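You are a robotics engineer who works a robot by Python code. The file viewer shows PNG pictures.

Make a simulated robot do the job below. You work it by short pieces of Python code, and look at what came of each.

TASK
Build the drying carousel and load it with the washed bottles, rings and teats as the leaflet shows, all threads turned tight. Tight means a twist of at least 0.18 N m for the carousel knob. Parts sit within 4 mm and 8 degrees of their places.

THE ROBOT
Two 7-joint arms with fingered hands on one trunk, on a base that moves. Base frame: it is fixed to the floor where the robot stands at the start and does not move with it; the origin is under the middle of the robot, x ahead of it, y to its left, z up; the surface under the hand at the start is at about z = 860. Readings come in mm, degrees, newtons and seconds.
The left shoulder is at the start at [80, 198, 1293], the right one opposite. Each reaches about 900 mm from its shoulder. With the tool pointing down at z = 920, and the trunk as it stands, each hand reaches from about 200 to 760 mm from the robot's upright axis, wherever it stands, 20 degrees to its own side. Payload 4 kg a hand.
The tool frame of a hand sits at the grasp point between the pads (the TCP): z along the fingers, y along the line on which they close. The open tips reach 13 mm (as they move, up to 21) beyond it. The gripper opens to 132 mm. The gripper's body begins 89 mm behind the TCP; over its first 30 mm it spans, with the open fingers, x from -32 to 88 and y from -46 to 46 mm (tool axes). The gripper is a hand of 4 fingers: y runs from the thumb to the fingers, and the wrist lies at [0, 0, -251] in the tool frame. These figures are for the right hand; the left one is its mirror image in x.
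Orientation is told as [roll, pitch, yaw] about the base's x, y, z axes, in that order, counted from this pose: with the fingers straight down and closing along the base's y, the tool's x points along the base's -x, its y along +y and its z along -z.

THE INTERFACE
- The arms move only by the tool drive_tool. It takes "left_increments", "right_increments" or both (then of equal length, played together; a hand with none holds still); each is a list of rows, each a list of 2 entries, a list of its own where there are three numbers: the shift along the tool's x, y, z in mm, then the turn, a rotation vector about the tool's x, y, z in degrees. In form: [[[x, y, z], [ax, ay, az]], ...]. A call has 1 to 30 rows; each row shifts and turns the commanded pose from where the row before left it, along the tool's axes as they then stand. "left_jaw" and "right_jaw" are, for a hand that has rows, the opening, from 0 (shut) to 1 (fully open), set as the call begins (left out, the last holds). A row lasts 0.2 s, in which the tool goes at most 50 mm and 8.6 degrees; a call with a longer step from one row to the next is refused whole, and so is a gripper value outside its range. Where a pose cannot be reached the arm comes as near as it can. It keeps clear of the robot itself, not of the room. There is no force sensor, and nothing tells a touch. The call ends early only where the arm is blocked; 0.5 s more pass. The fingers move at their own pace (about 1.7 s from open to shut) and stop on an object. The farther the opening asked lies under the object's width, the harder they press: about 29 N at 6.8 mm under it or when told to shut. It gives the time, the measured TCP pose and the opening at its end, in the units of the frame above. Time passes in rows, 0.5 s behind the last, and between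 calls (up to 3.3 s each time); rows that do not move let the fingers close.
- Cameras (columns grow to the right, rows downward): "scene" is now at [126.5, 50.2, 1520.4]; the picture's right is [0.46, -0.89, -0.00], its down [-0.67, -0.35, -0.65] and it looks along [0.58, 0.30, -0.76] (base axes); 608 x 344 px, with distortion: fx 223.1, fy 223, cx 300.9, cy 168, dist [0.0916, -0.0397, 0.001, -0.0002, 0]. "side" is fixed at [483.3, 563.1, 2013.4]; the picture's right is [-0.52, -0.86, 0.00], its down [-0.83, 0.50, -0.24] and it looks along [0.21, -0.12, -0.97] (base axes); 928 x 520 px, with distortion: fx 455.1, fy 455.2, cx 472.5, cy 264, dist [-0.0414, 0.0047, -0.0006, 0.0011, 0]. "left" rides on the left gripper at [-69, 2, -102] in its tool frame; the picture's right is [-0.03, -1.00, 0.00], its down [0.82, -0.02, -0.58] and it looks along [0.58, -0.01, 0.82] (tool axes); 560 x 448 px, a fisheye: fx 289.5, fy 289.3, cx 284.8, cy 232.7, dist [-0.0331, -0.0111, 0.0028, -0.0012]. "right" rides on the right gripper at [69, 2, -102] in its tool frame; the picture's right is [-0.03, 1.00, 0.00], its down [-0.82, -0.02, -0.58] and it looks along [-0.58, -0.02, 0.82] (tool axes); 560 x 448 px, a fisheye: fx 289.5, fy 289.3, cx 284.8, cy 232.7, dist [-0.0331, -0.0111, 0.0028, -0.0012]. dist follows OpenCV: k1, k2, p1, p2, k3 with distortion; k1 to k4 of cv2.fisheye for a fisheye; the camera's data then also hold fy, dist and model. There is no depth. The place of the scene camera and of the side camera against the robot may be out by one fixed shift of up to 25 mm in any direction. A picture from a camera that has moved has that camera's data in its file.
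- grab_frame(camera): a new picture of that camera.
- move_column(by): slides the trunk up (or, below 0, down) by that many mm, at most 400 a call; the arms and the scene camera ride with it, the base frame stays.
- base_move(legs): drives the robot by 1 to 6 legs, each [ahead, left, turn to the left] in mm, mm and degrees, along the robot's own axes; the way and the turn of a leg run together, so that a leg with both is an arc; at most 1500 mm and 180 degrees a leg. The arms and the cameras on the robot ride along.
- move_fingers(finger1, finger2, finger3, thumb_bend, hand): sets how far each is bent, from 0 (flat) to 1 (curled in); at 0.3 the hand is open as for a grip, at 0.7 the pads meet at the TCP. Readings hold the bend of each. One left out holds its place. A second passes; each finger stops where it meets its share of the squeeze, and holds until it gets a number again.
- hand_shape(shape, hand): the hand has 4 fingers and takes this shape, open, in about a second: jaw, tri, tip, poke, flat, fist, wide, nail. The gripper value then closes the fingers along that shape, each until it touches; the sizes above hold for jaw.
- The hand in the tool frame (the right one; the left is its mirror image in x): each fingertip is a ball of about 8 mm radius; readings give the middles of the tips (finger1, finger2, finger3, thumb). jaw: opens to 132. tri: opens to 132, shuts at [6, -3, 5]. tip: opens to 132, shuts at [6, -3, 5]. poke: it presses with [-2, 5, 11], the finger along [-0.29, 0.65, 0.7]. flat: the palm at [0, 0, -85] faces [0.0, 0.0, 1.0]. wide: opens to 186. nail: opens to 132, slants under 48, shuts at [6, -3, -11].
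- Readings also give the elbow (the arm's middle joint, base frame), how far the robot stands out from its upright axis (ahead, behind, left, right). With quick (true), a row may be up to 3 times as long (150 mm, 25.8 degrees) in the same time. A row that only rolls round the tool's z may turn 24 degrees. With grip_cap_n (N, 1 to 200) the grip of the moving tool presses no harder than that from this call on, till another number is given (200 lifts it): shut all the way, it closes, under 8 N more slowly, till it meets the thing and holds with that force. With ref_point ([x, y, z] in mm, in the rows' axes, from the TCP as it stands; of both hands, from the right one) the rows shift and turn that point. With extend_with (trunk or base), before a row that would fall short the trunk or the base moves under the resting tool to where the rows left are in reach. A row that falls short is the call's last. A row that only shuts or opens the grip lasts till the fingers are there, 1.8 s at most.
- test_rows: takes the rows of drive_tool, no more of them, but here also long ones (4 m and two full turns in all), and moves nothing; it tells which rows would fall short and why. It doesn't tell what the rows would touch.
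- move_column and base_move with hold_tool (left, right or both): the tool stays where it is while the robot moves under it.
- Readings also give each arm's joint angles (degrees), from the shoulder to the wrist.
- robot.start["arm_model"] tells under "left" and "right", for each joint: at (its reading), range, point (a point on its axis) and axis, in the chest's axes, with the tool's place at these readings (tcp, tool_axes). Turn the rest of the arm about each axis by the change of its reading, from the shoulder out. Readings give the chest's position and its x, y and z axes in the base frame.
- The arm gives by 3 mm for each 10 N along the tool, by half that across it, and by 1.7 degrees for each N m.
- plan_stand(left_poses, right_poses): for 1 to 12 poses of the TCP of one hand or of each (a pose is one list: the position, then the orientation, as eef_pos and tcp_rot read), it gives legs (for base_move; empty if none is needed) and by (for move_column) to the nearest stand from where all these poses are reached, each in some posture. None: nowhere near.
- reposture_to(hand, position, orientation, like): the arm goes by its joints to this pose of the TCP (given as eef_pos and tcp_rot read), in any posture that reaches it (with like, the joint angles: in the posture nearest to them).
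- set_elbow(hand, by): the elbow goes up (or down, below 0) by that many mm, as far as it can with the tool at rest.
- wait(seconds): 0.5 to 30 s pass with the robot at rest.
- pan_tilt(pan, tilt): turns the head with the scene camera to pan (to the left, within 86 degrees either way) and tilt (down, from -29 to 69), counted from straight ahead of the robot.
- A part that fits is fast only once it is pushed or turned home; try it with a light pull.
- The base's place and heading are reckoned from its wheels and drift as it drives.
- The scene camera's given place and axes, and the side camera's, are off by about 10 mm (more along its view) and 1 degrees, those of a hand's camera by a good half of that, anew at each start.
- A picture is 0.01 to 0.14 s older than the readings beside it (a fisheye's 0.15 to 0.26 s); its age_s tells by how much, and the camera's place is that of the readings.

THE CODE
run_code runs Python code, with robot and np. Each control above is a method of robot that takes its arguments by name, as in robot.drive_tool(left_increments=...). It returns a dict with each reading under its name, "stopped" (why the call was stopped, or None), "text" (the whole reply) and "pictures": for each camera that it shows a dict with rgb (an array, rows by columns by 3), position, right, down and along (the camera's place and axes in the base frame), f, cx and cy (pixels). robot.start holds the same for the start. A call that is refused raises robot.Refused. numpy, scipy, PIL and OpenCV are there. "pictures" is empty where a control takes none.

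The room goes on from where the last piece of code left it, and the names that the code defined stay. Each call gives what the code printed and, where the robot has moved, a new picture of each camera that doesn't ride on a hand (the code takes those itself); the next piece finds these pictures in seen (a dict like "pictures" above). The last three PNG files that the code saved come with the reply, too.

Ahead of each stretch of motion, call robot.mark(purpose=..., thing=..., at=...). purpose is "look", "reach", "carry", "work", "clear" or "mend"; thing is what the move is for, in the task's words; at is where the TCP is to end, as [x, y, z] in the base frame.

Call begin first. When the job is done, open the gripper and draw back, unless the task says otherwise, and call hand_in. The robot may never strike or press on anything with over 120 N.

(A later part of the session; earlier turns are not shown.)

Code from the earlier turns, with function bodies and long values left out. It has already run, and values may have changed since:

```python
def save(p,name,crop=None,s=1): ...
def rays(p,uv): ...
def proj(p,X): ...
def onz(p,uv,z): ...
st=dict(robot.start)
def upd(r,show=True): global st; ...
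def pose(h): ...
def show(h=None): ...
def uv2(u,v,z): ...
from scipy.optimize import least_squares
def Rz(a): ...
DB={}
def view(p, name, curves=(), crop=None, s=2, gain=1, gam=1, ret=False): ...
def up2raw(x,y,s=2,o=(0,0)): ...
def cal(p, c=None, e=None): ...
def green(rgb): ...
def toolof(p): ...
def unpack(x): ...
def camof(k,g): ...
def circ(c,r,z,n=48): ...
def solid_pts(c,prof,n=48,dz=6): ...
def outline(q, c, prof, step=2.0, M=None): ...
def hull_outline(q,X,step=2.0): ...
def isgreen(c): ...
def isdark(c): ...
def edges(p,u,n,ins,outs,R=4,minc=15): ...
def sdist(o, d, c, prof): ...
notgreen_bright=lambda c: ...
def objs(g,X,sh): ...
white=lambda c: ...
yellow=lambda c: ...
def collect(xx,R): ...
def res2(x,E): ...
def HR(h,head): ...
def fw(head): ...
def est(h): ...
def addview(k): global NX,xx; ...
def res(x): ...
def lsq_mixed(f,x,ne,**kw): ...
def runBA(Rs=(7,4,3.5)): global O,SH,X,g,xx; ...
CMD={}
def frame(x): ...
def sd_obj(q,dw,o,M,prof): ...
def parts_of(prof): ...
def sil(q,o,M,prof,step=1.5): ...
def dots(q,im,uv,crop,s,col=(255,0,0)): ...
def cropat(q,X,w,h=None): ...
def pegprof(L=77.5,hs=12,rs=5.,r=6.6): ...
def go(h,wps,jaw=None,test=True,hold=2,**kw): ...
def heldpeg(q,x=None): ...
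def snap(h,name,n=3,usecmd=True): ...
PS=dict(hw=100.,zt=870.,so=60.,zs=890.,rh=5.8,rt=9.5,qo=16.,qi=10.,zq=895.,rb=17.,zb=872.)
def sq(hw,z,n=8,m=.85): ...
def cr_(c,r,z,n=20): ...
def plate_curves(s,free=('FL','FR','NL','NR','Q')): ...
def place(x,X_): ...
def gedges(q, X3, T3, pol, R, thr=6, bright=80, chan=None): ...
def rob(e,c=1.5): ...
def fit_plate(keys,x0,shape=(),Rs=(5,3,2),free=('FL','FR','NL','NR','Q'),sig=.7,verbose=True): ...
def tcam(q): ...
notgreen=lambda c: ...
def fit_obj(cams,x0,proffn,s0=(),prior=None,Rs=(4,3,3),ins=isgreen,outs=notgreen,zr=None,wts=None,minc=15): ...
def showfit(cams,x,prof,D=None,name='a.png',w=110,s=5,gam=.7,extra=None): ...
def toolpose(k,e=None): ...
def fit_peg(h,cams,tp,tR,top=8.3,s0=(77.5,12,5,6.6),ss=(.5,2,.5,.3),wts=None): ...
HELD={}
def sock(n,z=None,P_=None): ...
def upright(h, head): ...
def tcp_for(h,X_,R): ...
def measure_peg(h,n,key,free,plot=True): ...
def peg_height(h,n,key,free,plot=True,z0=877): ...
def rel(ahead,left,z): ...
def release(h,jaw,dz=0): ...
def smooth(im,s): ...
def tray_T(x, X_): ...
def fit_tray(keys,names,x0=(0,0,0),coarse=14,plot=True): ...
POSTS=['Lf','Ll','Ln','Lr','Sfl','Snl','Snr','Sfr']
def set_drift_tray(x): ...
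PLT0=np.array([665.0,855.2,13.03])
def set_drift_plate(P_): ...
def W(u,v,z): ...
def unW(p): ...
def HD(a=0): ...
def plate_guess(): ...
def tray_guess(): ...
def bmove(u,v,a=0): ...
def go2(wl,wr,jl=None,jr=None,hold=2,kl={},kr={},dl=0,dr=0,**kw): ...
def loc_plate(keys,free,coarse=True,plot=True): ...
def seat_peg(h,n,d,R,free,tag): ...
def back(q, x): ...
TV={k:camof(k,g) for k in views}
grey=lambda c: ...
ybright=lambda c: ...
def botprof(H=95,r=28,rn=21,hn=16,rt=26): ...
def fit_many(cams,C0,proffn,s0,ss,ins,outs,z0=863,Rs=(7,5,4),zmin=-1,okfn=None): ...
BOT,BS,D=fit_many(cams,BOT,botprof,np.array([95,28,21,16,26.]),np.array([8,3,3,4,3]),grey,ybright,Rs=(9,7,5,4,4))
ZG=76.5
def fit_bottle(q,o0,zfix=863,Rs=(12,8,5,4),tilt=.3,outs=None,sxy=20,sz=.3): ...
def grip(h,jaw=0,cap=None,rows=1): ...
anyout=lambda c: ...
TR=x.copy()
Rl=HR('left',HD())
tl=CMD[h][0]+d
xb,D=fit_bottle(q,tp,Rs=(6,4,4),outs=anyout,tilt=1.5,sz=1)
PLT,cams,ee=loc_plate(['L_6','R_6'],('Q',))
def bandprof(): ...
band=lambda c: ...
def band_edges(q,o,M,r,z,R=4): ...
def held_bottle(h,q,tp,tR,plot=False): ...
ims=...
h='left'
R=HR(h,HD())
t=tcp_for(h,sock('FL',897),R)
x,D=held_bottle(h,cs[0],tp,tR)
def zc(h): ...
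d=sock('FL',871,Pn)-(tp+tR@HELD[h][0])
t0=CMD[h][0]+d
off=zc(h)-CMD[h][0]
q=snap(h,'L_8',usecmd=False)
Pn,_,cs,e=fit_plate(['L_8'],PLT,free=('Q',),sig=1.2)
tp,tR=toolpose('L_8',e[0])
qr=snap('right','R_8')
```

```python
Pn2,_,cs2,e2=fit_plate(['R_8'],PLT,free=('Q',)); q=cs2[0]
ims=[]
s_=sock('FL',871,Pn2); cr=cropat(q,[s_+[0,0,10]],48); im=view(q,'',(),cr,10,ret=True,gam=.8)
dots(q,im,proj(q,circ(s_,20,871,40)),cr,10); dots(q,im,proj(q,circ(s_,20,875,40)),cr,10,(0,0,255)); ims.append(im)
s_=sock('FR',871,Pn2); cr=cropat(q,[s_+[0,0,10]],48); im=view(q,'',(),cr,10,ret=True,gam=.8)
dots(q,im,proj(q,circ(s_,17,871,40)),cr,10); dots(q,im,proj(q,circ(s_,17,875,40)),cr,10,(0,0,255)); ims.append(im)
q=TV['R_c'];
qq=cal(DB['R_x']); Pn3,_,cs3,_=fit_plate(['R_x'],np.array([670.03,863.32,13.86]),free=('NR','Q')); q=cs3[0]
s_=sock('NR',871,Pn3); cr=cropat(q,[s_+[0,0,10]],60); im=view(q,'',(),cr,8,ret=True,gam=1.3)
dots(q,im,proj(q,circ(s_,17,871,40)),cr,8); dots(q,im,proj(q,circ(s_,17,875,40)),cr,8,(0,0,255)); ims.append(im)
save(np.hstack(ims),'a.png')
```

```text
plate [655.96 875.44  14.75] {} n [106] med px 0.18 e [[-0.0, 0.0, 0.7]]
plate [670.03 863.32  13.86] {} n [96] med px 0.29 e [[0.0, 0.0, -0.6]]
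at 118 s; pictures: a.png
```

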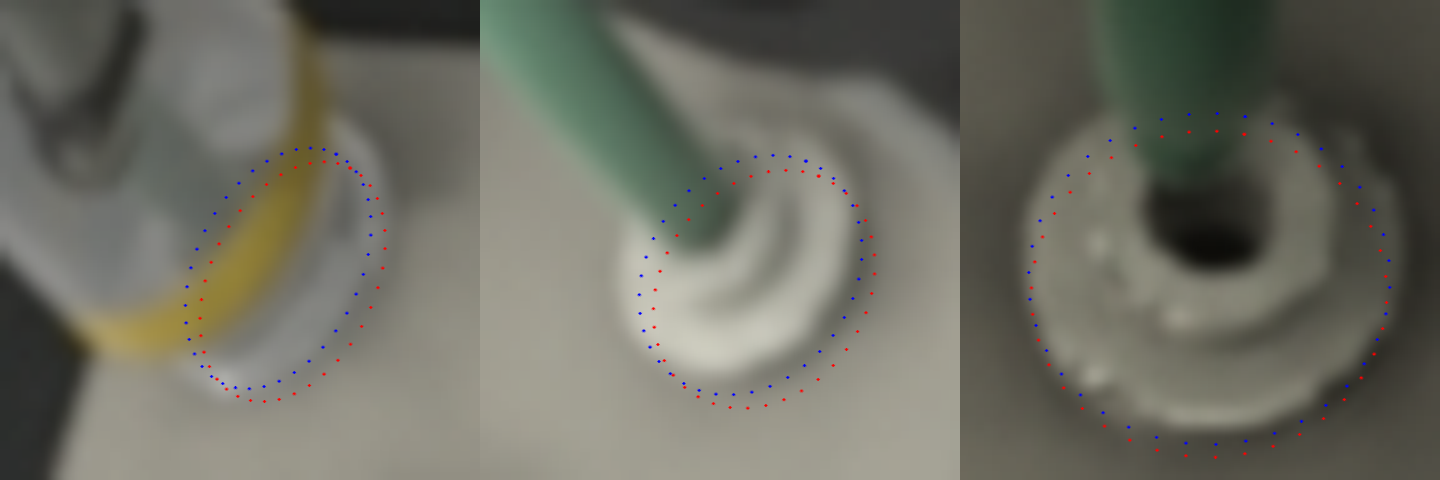

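```python
z_push=tp[2]
go(h,[(t0+[0,0,7],R)],v=5); print('lag',zc(h)-CMD[h][0]-off,st[h+'_fingertips'])
q=snap(h,'L_9',usecmd=False); Pn,_,cs,e=fit_plate(['L_9'],PLT,free=('Q',),sig=1.2); tp,tR=toolpose('L_9',e[0])
print('seat minus mouth',sock('FL',871,Pn)-(tp+tR@HELD[h][0]))
qr=snap('right','R_9'); q=cs2[0]; s_=sock('FL',871,Pn2); cr=cropat(q,[s_+[0,0,15]],56)
save(np.hstack([view(cal(DB[k]),'',(),cr,9,ret=True,gam=.8) for k in('R_8','R_9')]),'a.png')
```

```text
lag [ 1.38 -1.8   1.72] [[-17.8, 26.2, 5.2], [17.5, 23.5, 3.8], [17.5, -26.4, 5.0], [-19.7, -27.4, 5.1]]
plate [655.73 872.84  14.92] {} n [82] med px 0.13 e [[0.0, 0.0, -1.4]]
seat minus mouth [-1.14  0.48 -8.04]
at 120 s; pictures: scene, side, a.png
```

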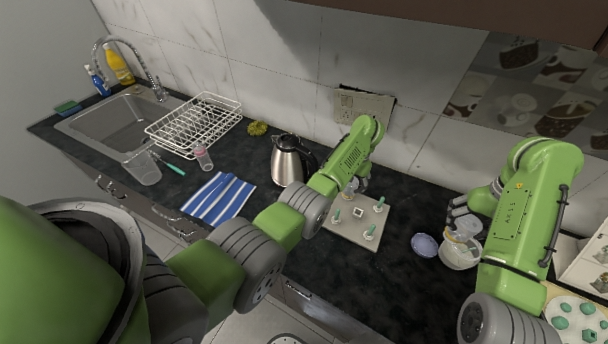

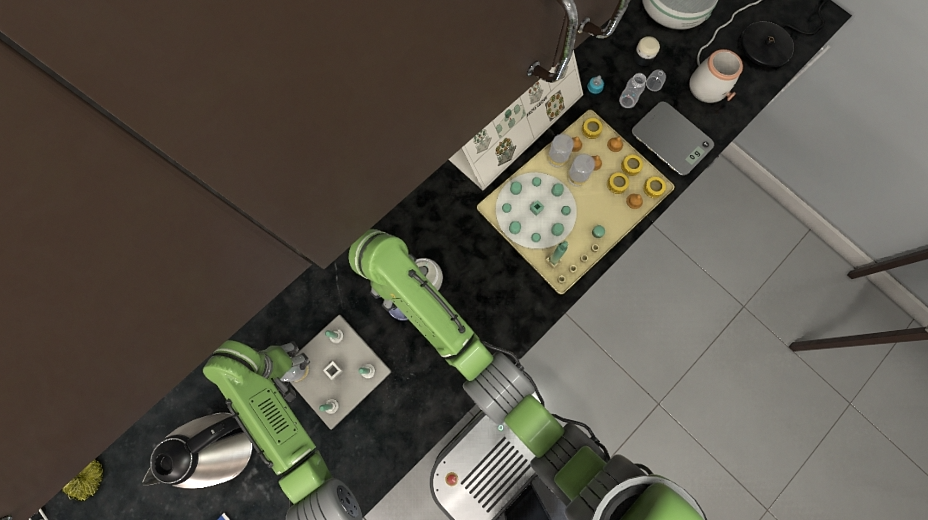

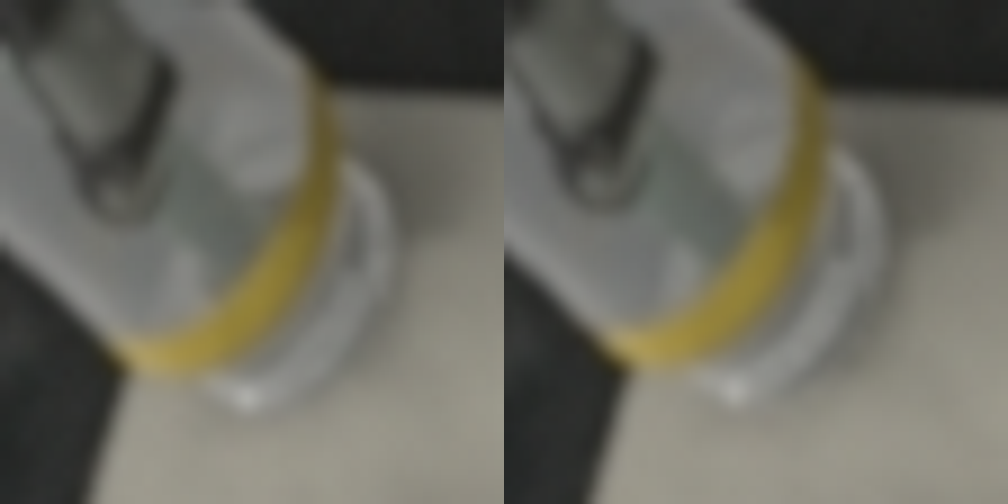

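```python
def ych(q): return (q['rgb'][...,0]-q['rgb'][...,2])/(q['rgb'][...,0]+20)*200
def band_obs(q,c,r,z,top,R=3,dmin=.3):
    X3,T3=cr_(c,r,z,120); v=(q['position']-X3)[:,:2]; dn=((X3[:,:2]-c[:2])*v).sum(1)/r/np.linalg.norm(v,axis=1)
    m,n,ok=gedges(q,X3,T3,np.full(120,1. if top else -1.),R,thr=5,bright=-99,chan=ych(q)); ok&=dn>dmin
    return ok,m,n
x_,cs_,_=fit_tray(['L_4'],POSTS+['kn'],TR,coarse=0,plot=False); TV['L_4']=back(cs_[0],x_)
sets=[(TV['L_c'],0),(TV['L_c'],1),(TV['L_b'],0),(TV['L_b'],1),(TV['L_1'],0),(TV['L_1'],1),(TV['L_1'],2),(TV['L_4'],2)]
bx=np.array([25.5,880.,889.])
def bandfit(sets,bx,fn,Rs=(4,3,2.5),prior=lambda x:[]):
    for R in Rs:
        D=[]
        for q,j in sets:
            for top in(0,1):
                c,r,z=fn(bx,j,top); ok,m,n=band_obs(q,c,r,z,top,R); D.append((q,j,top,ok,m[ok],n[ok]))
        f=lambda x:np.concatenate([rob(((proj(q,cr_(*fn(x,j,top),120)[0][ok])-m)*n).sum(1)/.4) for q,j,top,ok,m,n in D if ok.any()]+[prior(x)])
        so=least_squares(f,bx); bx=so.x
    print(bx,[d[3].sum() for d in D],np.median(abs(so.fun))*.4); return bx
bx=bandfit(sets,bx,lambda x,j,top:(BOT[j],x[0],x[1+top]))
for k in('R_8','R_9'):
    Pn2,_,cs2,e2=fit_plate([k],PLT,free=('Q',),verbose=False); s_=sock('FL',871,Pn2)
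    y=bandfit([(cs2[0],0)],np.array([0,0,11. if k=='R_8' else 15.]),lambda x,j,top:(s_[:2]+x[:2],bx[0],bx[1+top]+x[2]),prior=lambda x:x[:2]/.1)
    print(k,'mouth z',863+y[2])
```

```text
tray [10.85 22.25  1.69] n 162 med px 0.14 e [[0.0, -0.0, -0.7]]
[ 26.44 884.63 895.74] [np.int64(45), np.int64(45), np.int64(45), np.int64(45), np.int64(45), np.int64(45), np.int64(43), np.int64(36), np.int64(44), np.int64(44), np.int64(44), np.int64(44), np.int64(40), np.int64(36), np.int64(44), np.int64(44)] 0.18525514492421352
[ 0.27 -0.04 11.82] [np.int64(46), np.int64(46)] 0.17527232002208984
R_8 mouth z 874.8156683338693
[ 0.32 -0.05 16.09] [np.int64(46), np.int64(46)] 0.2634954927475474
R_9 mouth z 879.0884722629314
at 120 s; pictures: none, as the robot has not moved
```

```python
go(h,[(t0+[0,0,1],R)],v=5,hold=0)
robot.mark(purpose='clear',thing='bottle',at=W(790,760,1062).tolist())
release('left',0.62)
p,Rl=CMD['left']
go('left',[(p+[0,0,50],Rl),(W(775,770,1062),Rl)],v=30,blend=.7)
ql=snap('left','L_10');qr=snap('right','R_10')
Pn,_,cs,e=fit_plate(['L_10','R_10'],PLT,free=('Q',)); s_=sock('FL',871,Pn)
y=bandfit([(c,0) for c in cs],np.array([0,0,10.]),lambda x,j,top:(s_[:2]+x[:2],bx[0],bx[1+top]+x[2]),prior=lambda x:x[:2]/2); print('mouth z',863+y[2])
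ims=[]
for q in cs:
    cr=cropat(q,[s_+[0,0,15]],64); im=view(q,'',(),cr,9,ret=True,gam=.9); dots(q,im,proj(q,circ(s_,20,871,40)),cr,9); ims.append(im)
save(np.hstack(ims),'a.png')
```

```text
plate [655.82 874.35  14.91] {} n [105, 108] med px 0.16 e [[-0.4, 0.4, -0.4], [0.4, -0.4, 0.4]]
[ 0.75  0.37 11.02] [np.int64(43), np.int64(43), np.int64(46), np.int64(46)] 0.18308553332363572
mouth z 874.0205103693046
at 126 s; pictures: scene, side, a.png
```

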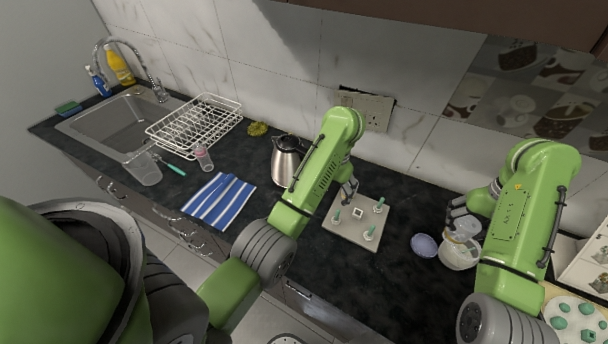

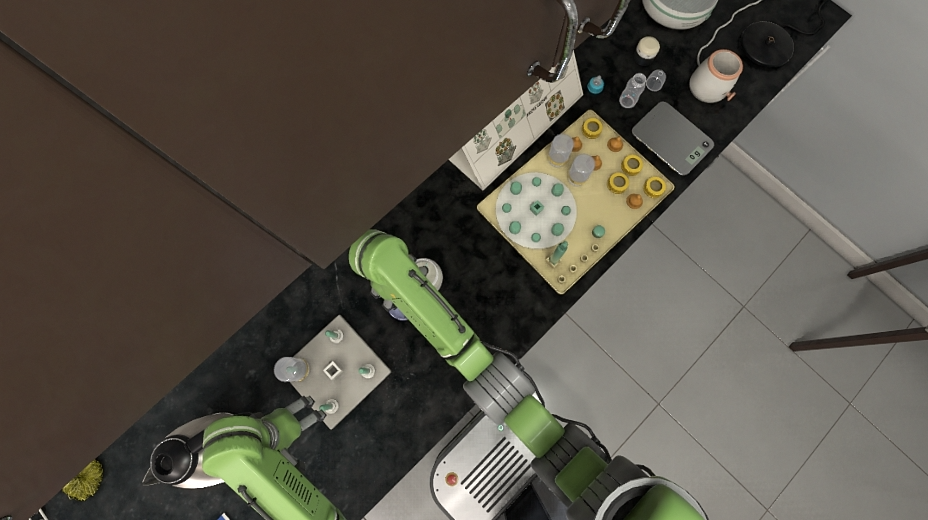

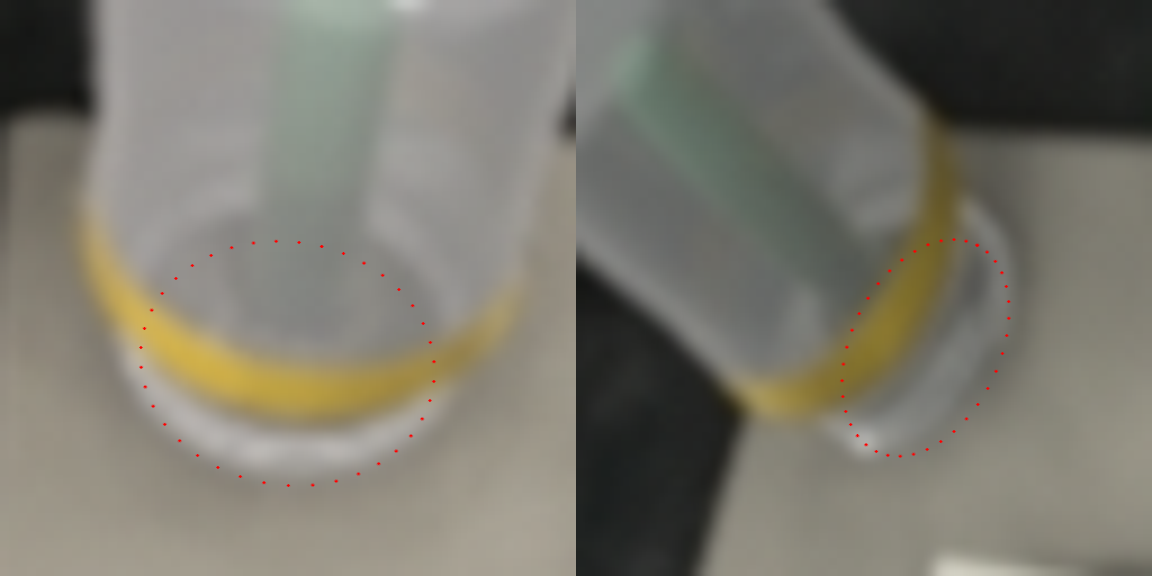

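```python
Pa,_,csa,_=fit_plate(['L_i','R_i'],PLT0,verbose=False)
def zcorner(q,P_,uv,xy):
    X0=place(P_,np.array([[xy[0],xy[1],0.]]))[0]
    zs=np.arange(860,900,.1); e=np.linalg.norm(proj(q,np.c_[np.tile(X0[:2],(len(zs),1)),zs])-uv,axis=1); return zs[e.argmin()].round(1),e.min().round(2)
print('socket foot',zcorner(csa[1],Pa,up2raw(513,268,5,(60,260)),(-16,-16)))
# far (top) edges only
sets=[(csa[0],Pa),(csa[1],Pa),(cs[0],Pn),(cs[1],Pn)]
rows=[]
for q,P_ in sets:
    X3,T3=sq(100.5,871.5,30,.9); N3=np.cross(T3,[0,0,1])@Rz(P_[2]).T; Xw=place(P_,X3); v=q['position']-Xw
    far=(N3*v).sum(1)<0
    m,n,ok=gedges(q,Xw,T3@Rz(P_[2]).T,-np.ones(len(Xw)),2.5); ok&=far
    rows.append((q,P_,ok,m,n))
f=lambda x:np.concatenate([rob(((proj(q,place(P_,sq(x[0],x[1],30,.9)[0][ok]))-m[ok])*n[ok]).sum(1)/.3) for q,P_,ok,m,n in rows])
print(least_squares(f,[100.5,871.5]).x, least_squares(lambda z:f([100.2,z[0]]),[871.5]).x)
q=cs[1]; ims=[]
for q in(cs[1],cs[0]):
    s_=sock('Q',871,Pn); cr=cropat(q,[s_+[0,0,10]],64); im=view(q,'',(),cr,9,ret=True,gam=1.2)
    for z,c in((871,(255,0,0)),(874,(0,0,255))): dots(q,im,proj(q,place(Pn,sq(16,z,9,1)[0])),cr,9,c)
    ims.append(im)
save(np.hstack(ims),'a.png')
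```

```text
socket foot (np.float64(874.4), np.float64(0.38))
[100.49 871.61] [872.01]
at 126 s; pictures: a.png
```

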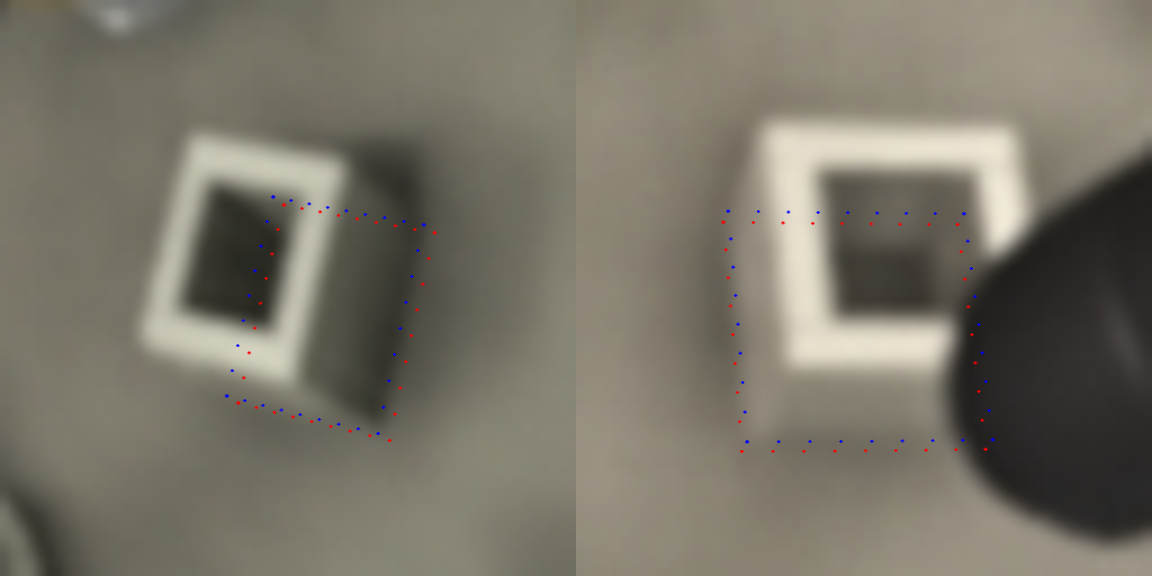

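```python
PLT=Pn; ZF=874.
def bottle_down(h,n,key,free=('Q',)):
    R=CMD[h][1]
    q=snap(h,key); Pn,_,cs,e=fit_plate([key],PLT,free=free); tp,tR=toolpose(key,e[0])
    mo=tp+tR@HELD[h][0]
    y=bandfit([(cs[0],0)],np.zeros(2),lambda x,j,top:(mo[:2]+x[:2],bx[0],bx[1]-863+mo[2]),prior=lambda x:x/3,Rs=(3,2)) if False else None
    # lower edge of the band gives the mouth's lateral place
    c=mo[:2].copy(); zb=bx[1]-863+mo[2]
    for R_ in(4,2.5):
        ok,m,nn=band_obs(cs[0],c,bx[0],zb,0,R_,.6)
        c=least_squares(lambda c_:np.r_[rob(((proj(cs[0],cr_(c_,bx[0],zb,120)[0][ok])-m[ok])*nn[ok]).sum(1)/.4),(c_-mo[:2])/3],c).x
    print('band off nominal',c-mo[:2],ok.sum())
    mo[:2]+=(c-mo[:2])*.8
    d=sock(n,ZF,Pn)-mo; print('seat minus mouth',d)
    return d,cs[0]
CMD['right']=toolpose('R_10',e[1])
h='right'; R=HR(h,HD()); t=tcp_for(h,sock('FR',898),R)
robot.mark(purpose='carry',thing='bottle',at=(t-[0,0,24]).tolist())
go(h,[(t+[0,0,82],R),(t,R)],v=30,blend=.4); show(h)
d,q=bottle_down(h,'FR','R_11')
view(q,'a.png',(),(130,100,430,380),2)
```

```text
right [730.3, 832.4, 973.5] [-0.3, -0.3, 15.7] w 37.9 q [-18.2, 56.1, -0.6, 40.5, 140.0, 117.9, 68.4] el [468.3, 663.7, 1233.3]
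t 129.4 base [87.3, 665.2, 15.7] chest [94.9, 668.3, 1389.7]
plate [655.97 872.51  15.03] {} n [72] med px 0.11 e [[0.0, 0.0, -0.4]]
band off nominal [-1.29 -0.06] 23
seat minus mouth [  0.67  -1.56 -23.29]
at 129 s; pictures: scene, side, a.png
```

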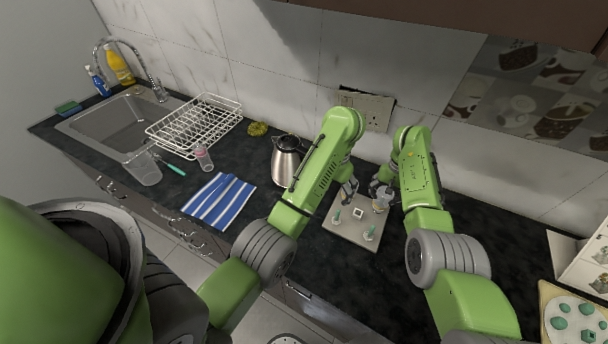

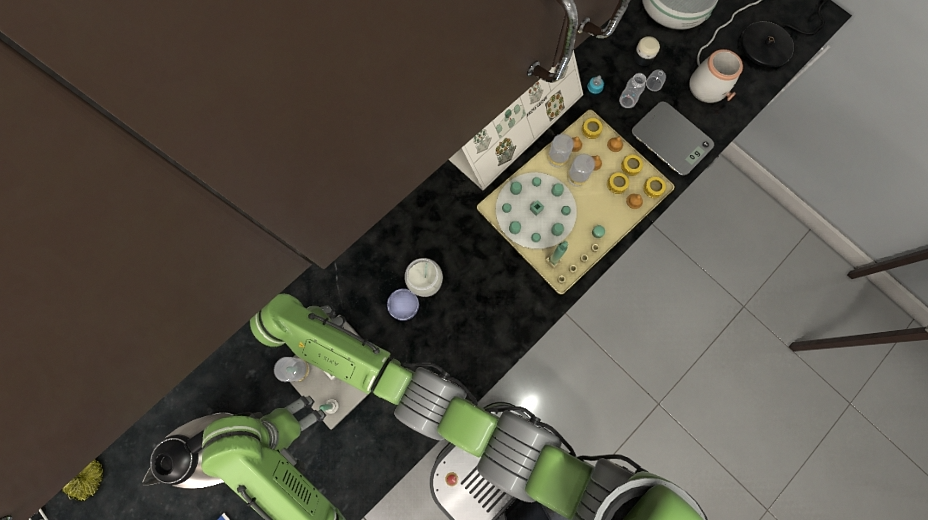

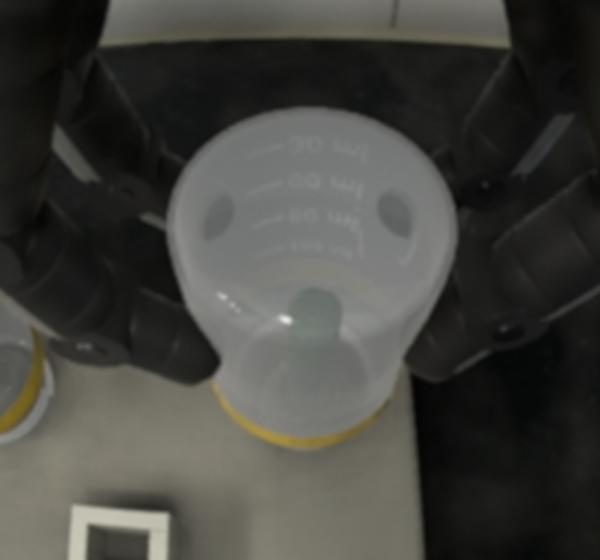

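```python
def set_bottle(h,n,d,key):
    R=CMD[h][1]; t0=CMD[h][0]+d
    go(h,[(t0+[0,0,14],R),(t0+[0,0,-1.5],R)],v=5,hold=1)
    q=snap(h,key,usecmd=False); Pn,_,cs,e=fit_plate([key],PLT,free=('Q',),sig=1.2,verbose=False); tp,tR=toolpose(key,e[0])
    r=sock(n,ZF,Pn)-(tp+tR@HELD[h][0]); print('seat minus mouth',r); return r[2]>-2.2
def bottle_check(n,cs,Pn):
    s_=sock(n,871,Pn)
    y=bandfit([(c,0) for c in cs],np.array([0,0,11.]),lambda x,j,top:(s_[:2]+x[:2],bx[0],bx[1+top]+x[2]),prior=lambda x:x[:2]/1); print(n,'mouth z',863+y[2])
assert set_bottle(h,'FR',d,'R_12')
robot.mark(purpose='clear',thing='bottle',at=rel(590,-79,1062).tolist())
release(h,0.62); p,R=CMD[h]
go(h,[(p+[0,0,50],R),(rel(590,-82,1062),R)],v=30,blend=.7)
ql=snap('left','L_13');qr=snap('right','R_13')
PLT,_,cs,e=fit_plate(['L_13','R_13'],PLT,free=('Q',)); set_drift_plate(PLT); bottle_check('FR',cs,PLT)
save(np.hstack([view(cs[0],'',(),(200,100,480,380),2,ret=True),view(cs[1],'',(),(40,100,320,380),2,ret=True)]),'b.png')
robot.mark(purpose='reach',thing='bottle',at=W(846,-149,940).tolist())
bmove(240,-70); upd(robot.wait(seconds=.5))
ql=snap('left','L_14');qr=snap('right','R_14')
TR,cs,ee=fit_tray(['L_14','R_14'],POSTS+['kn'],tray_guess(),plot=False); set_drift_tray(TR)
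for i,h in enumerate(('left','right')): CMD[h]=toolpose(['L_14','R_14'][i],ee[i])
bt=[tray_T(TR,np.r_[b,863]) for b in BOT]
ims=[]
for q in cs:
    im=view(q,'',(),None,1.3,ret=True)
    for b in bt[2:]: dots(q,im,sil(q,b,np.eye(3),botprof(*BS),5)[1],(0,0),1.3)
    ims.append(im)
save(np.hstack(ims),'a.png')
```

```text
seat minus mouth [-1.63  0.17 -0.84]
plate [655.98 873.05  14.91] {} n [102, 107] med px 0.11 e [[-0.5, -0.2, -0.6], [0.5, 0.2, 0.8]]
[ 1.24 -0.66 10.99] [np.int64(33), np.int64(25), np.int64(42), np.int64(42)] 0.21496311294147558
FR mouth z 873.9893467329529
base [246.2  -67.43] 1.0 t 139.4
tray [ 9.99 37.39  2.69] n 481 med px 0.19 e [[0.0, -0.4, -0.4], [-0.0, 0.4, 0.2]]
at 140 s; pictures: scene, side, b.png, a.png
```

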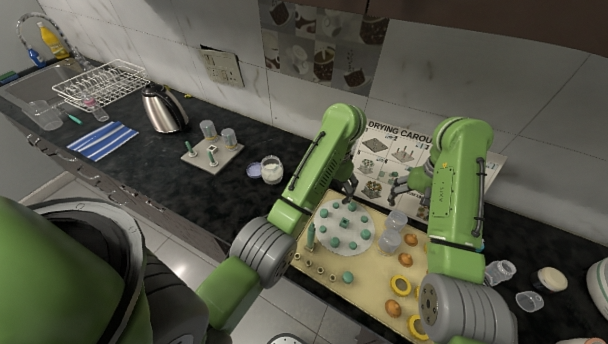

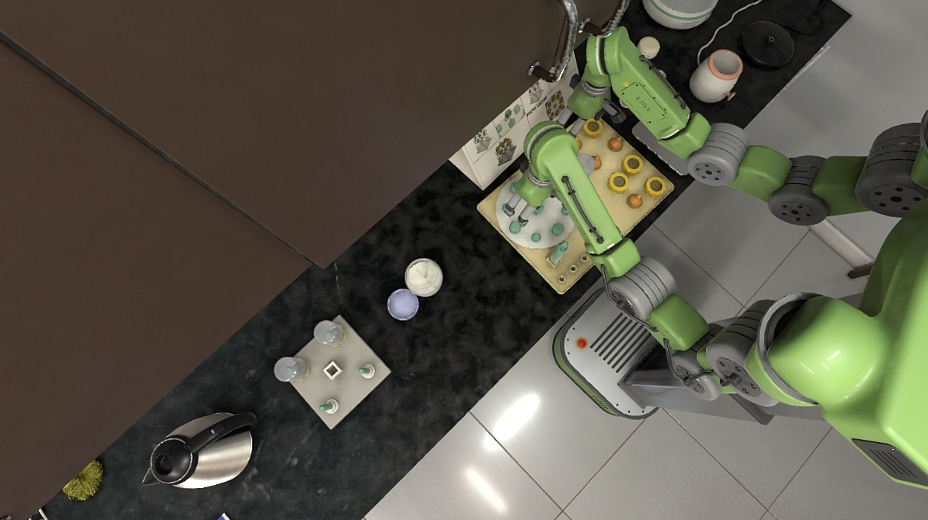

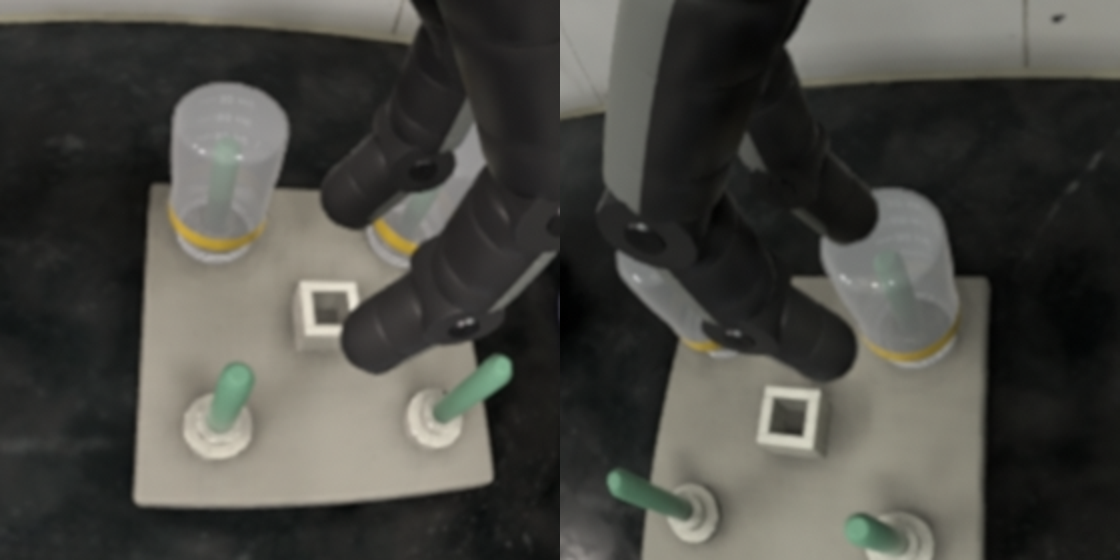

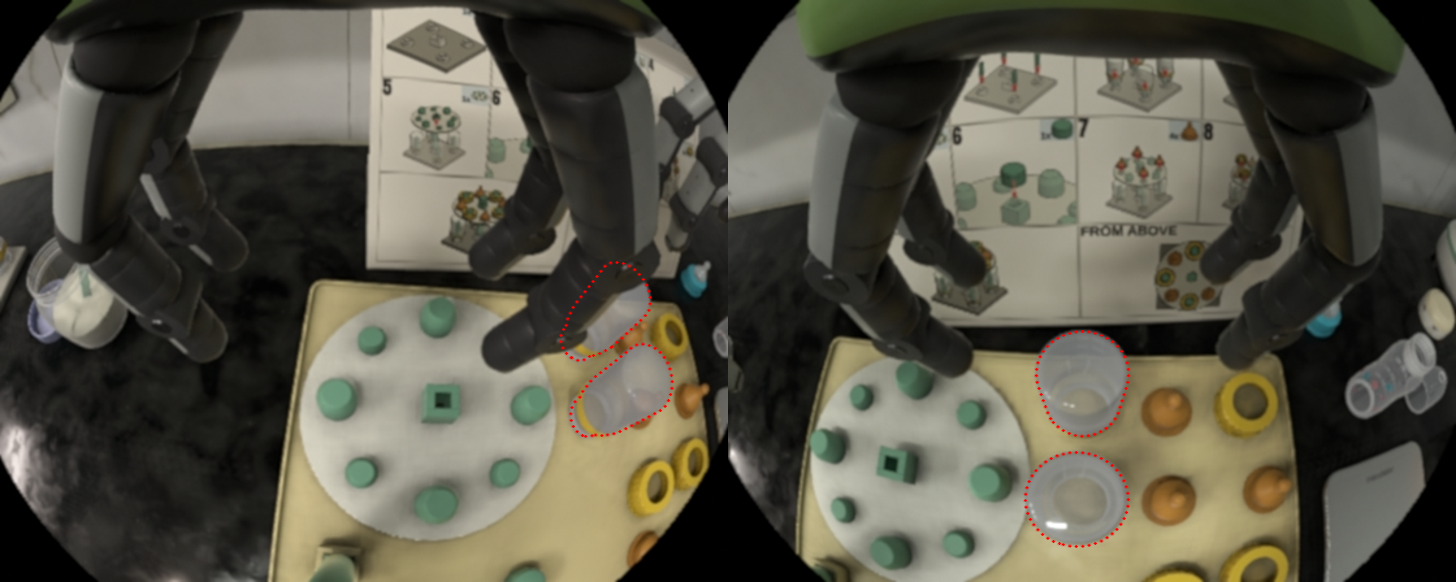

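```python
TV['L_14']=back(cs[0],TR);TV['R_14']=back(cs[1],TR)
C3=seen['scene']
wall=[unW(onz(cs[0],up2raw(300,146,1.3),860)[0]),unW(onz(C3,[(330,122)],860)[0])]; print('wall',wall)
im=np.asarray(C3['rgb']).astype(float)
for x in(450,500,560):
    col=im[:70,x].mean(-1); y=np.argmax(np.diff(col))+.5; d=rays(C3,(x,y))[0]; a=unW(C3['position']); b=unW(C3['position']+d)-a
    print(x,y,a+b*(wall[0][0]-a[0])/b[0])
h='right';R=HR(h,HD()); t=bt[3]+[0,0,ZG]
robot.mark(purpose='reach',thing='bottle',at=t.tolist())
go(h,[(t+[0,0,60],R),(t,R)],v=25); show(h)
q=snap(h,'R_15'); tp,tR=toolpose('R_15')
xb,D=fit_bottle(q,t,Rs=(8,5,4),outs=anyout); print(xb,'in tool',tR.T@(xb[:3]-tp),len(D[0][1]))
showfit([q],xb,botprof(*BS),D,w=300,s=2,gam=1)
```

```text
wall [array([1141.12,  158.7 ,  860.  ]), array([1310.56,  289.05,  860.  ])]
450 27.5 [1141.12  -57.99 1394.08]
500 34.5 [1141.12 -168.55 1393.95]
560 45.5 [1141.12 -290.87 1392.16]
right [872.3, 94.6, 939.0] [-0.1, 0.0, 16.4] w 79.9 q [-13.6, 28.0, 20.5, 56.2, 131.7, 131.8, 55.3] el [606.1, -56.0, 1152.2]
t 142.3 base [274.6, -3.2, 16.4] chest [278.3, -3.5, 1384.1]
[874.4   95.2  863.13  -0.2   -0.4 ] in tool [-1.45  0.47 76.24] 197
at 142 s; pictures: scene, side, a.png
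```

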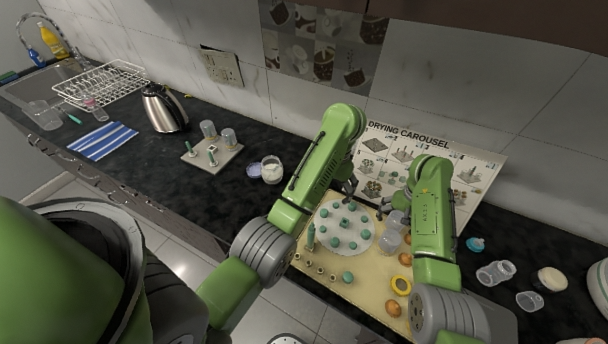

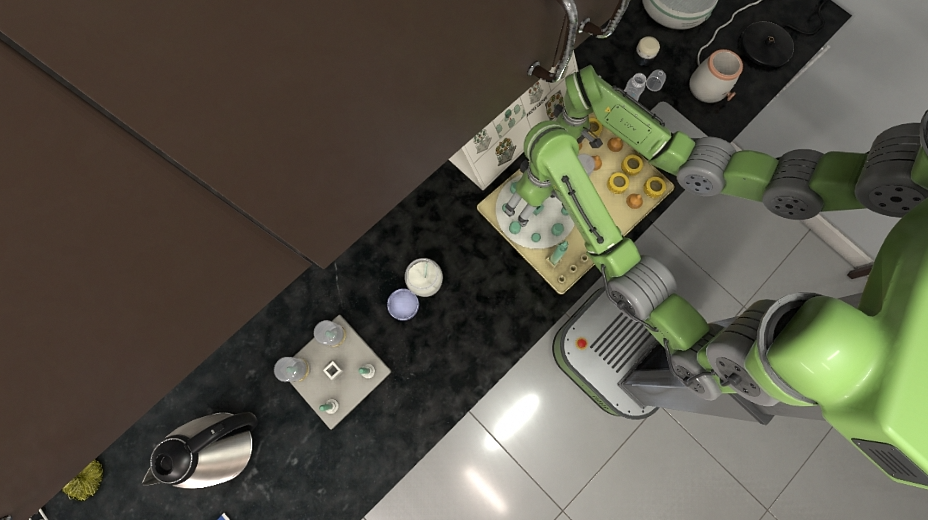

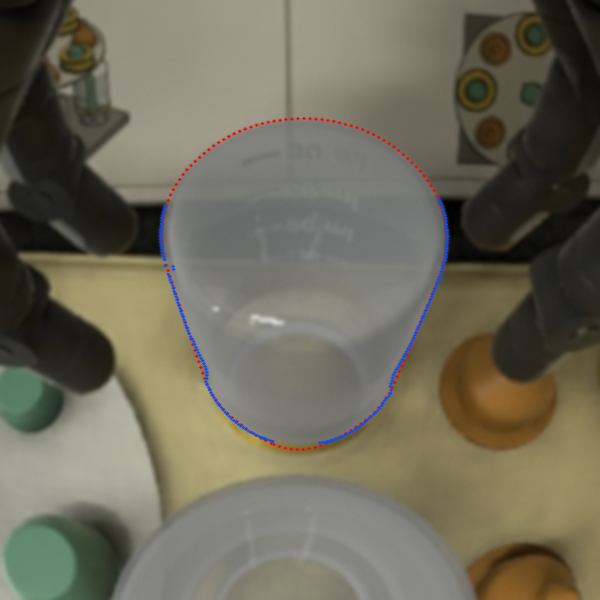

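```python
grip('right',0,20); assert 33<st['right_grip_width']<42
Rl=HR('left',HD()); tl=bt[2]+[0,0,ZG]
robot.mark(purpose='reach',thing='bottle',at=tl.tolist())
go2([(tl+[0,0,62]+uv2(0,8,0),Rl),(tl,Rl)],[(t+[0,0,60],R),(W(830,-320,1062),R)],kl=dict(v=28,blend=.5),kr=dict(v=32,blend=.7),dl=4)
show(); print(st['right_fingertips'])
q=snap('left','L_16'); tp,tR=toolpose('L_16')
xb,D=fit_bottle(q,tl,Rs=(8,5,4),outs=anyout); print(xb,'in tool',tR.T@(xb[:3]-tp),len(D[0][1]))
qr=snap('right','R_16')
a=showfit([q],xb,botprof(*BS),D,None,w=300,s=1.8,gam=1); o=DB['R_16']['tp']+DB['R_16']['tR']@HELD['right'][0]
b=showfit([qr],np.r_[o,0,0],botprof(*BS),None,None,w=300,s=1.8,gam=1); save(np.hstack([a,b]),'a.png')
```

```text
grip 38.2 [[17.6, 25.9, 5.6], [-17.7, 28.6, 5.0], [-18.0, -26.9, 5.2], [18.6, -26.3, 5.4]]
left [798.5, 77.9, 940.2] [0.1, 0.1, -163.8] w 80.1 q [-30.9, 22.5, 24.0, 59.6, 130.0, 134.5, 70.8] el [498.4, 152.5, 1144.4]
right [905.0, -75.5, 1061.8] [0.0, -0.1, 16.4] w 38.1 q [5.3, 15.4, 56.8, 45.1, 109.5, 159.8, 14.2] el [618.4, -129.8, 1208.7]
t 149.1 base [274.6, -3.2, 16.4] chest [279.2, -5.3, 1387.6]
[[18.4, 24.2, 4.6], [-17.6, 26.7, 5.5], [-18.2, -26.4, 3.5], [19.6, -25.6, 4.3]]
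[799.36  78.39 863.89   0.07   0.07] in tool [ 1.62 -0.57 75.91] 226
right off command by [-1.55 -2.63 -0.42]
at 149 s; pictures: scene, side, a.png
```

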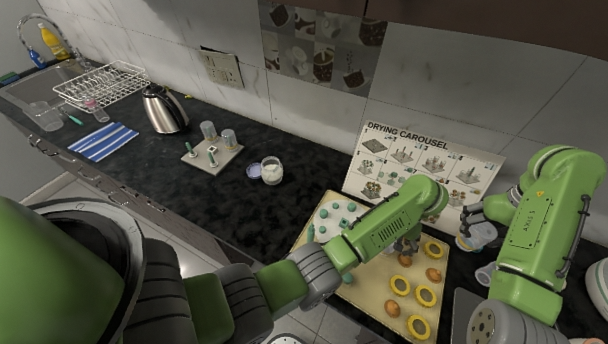

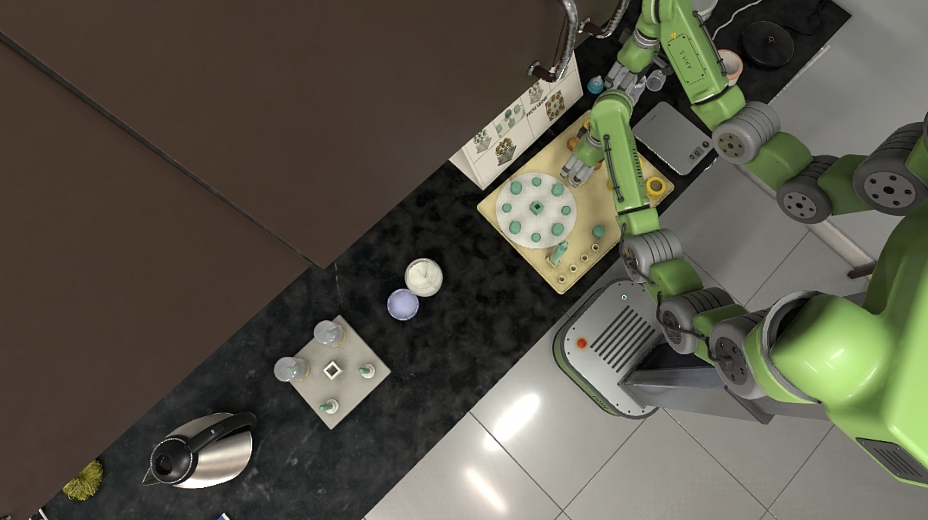

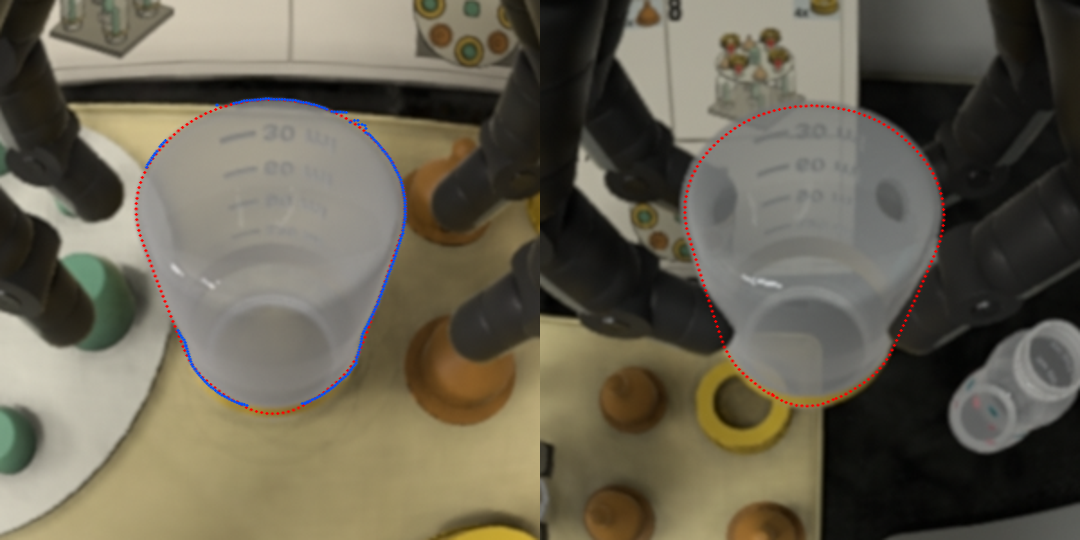

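```python
grip('left',0,20); assert 33<st['left_grip_width']<42
robot.mark(purpose='carry',thing='bottles',at=W(786,736,1062).tolist())
go('left',[(tl+[0,0,60],Rl),(rel(555,105,1062),Rl)],v=35,blend=.7,hold=0)
bmove(232,630); upd(robot.wait(seconds=.5))
ql=snap('left','L_17');qr=snap('right','R_17')
PLT,cams,ee=loc_plate(['L_17','R_17'],('Q',)); set_drift_plate(PLT); show()
for i,h in enumerate(('left','right')): CMD[h]=toolpose(['L_17','R_17'][i],ee[i])
```

```text
grip 38.1 [[-18.1, 25.9, 5.2], [18.6, 26.3, 5.4], [18.2, -26.7, 5.5], [-19.0, -25.7, 4.9]]
base [233.14 643.08] 0.3 t 158.3
plate [641.4  894.94  16.23] {} n [54, 106] med px 0.18 e [[-0.1, 0.5, 0.1], [0.1, -0.5, 0.5]]
left [568.0, 948.2, 1062.5] [0.2, 0.0, -163.7] w 37.6 q [-10.7, 7.8, 64.0, 46.3, 106.6, 163.1, 27.2] el [280.3, 917.3, 1206.4]
right [696.3, 619.9, 1063.2] [-0.1, -0.1, 16.5] w 38.1 q [5.2, 15.5, 56.0, 45.6, 109.8, 159.5, 14.5] el [408.8, 562.9, 1206.7]
t 158.9 base [64.2, 684.4, 16.5] chest [69.9, 688.6, 1389.7]
at 159 s; pictures: scene, side, a.png
```

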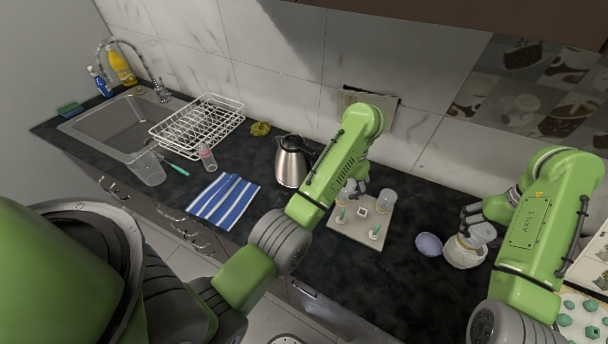

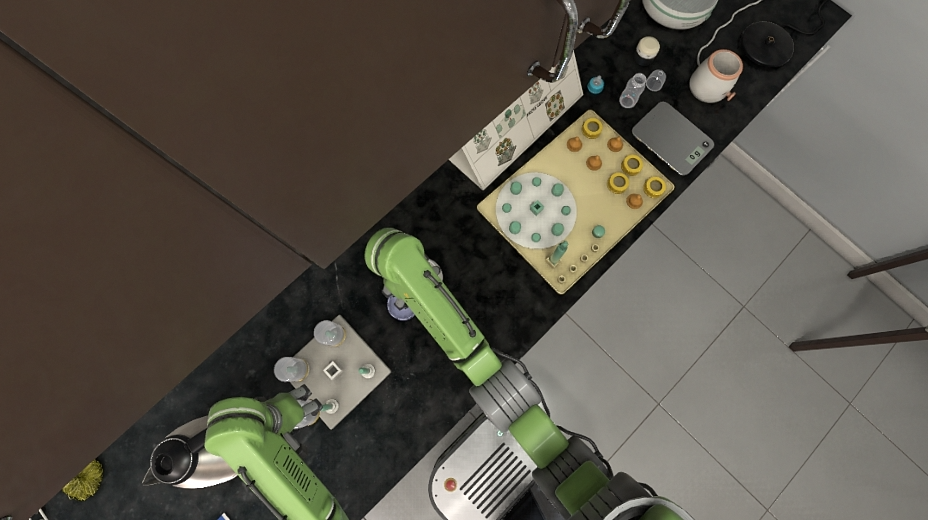

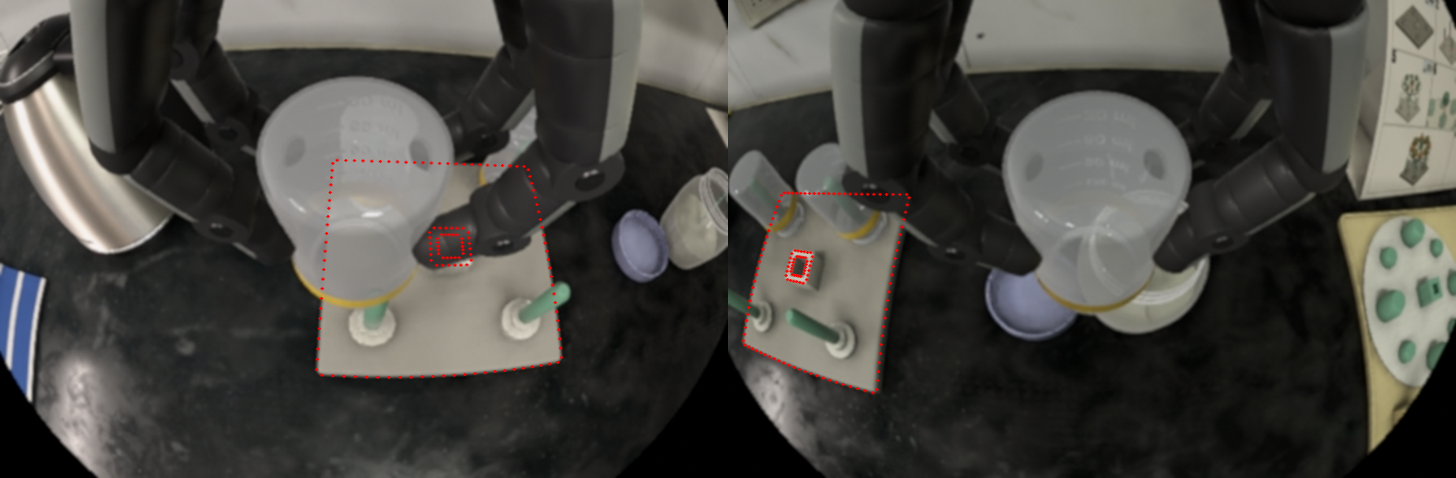

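```python
h='left'; R=HR(h,HD()); t=tcp_for(h,sock('NL',898),R)
robot.mark(purpose='carry',thing='bottle',at=(t-[0,0,24]).tolist())
go(h,[(t+[0,0,78],R),(t,R)],v=22,blend=.4); show(h)
d,q=bottle_down(h,'NL','L_18')
Pn,_,cs,e=fit_plate(['L_18'],PLT,free=('Q',),verbose=False)
im=view(q,'',(),(100,60,500,420),1.8,ret=True); dots(q,im,proj(q,place(Pn,plate_curves(PS,('Q',))[0])),(100,60),1.8); save(im,'a.png')
```

```text
left [565.4, 934.1, 973.4] [0.0, 0.0, -163.2] w 38.0 q [-12.4, 10.8, 38.4, 63.4, 120.4, 147.4, 43.0] el [270.6, 914.7, 1140.7]
t 161.0 base [64.1, 684.4, 16.5] chest [69.9, 688.5, 1389.7]
plate [642.09 894.89  16.18] {} n [74] med px 0.22 e [[0.0, 0.0, -1.3]]
band off nominal [0.71 0.17] 23
seat minus mouth [  0.8    0.6  -22.62]
at 161 s; pictures: scene, side, a.png
```

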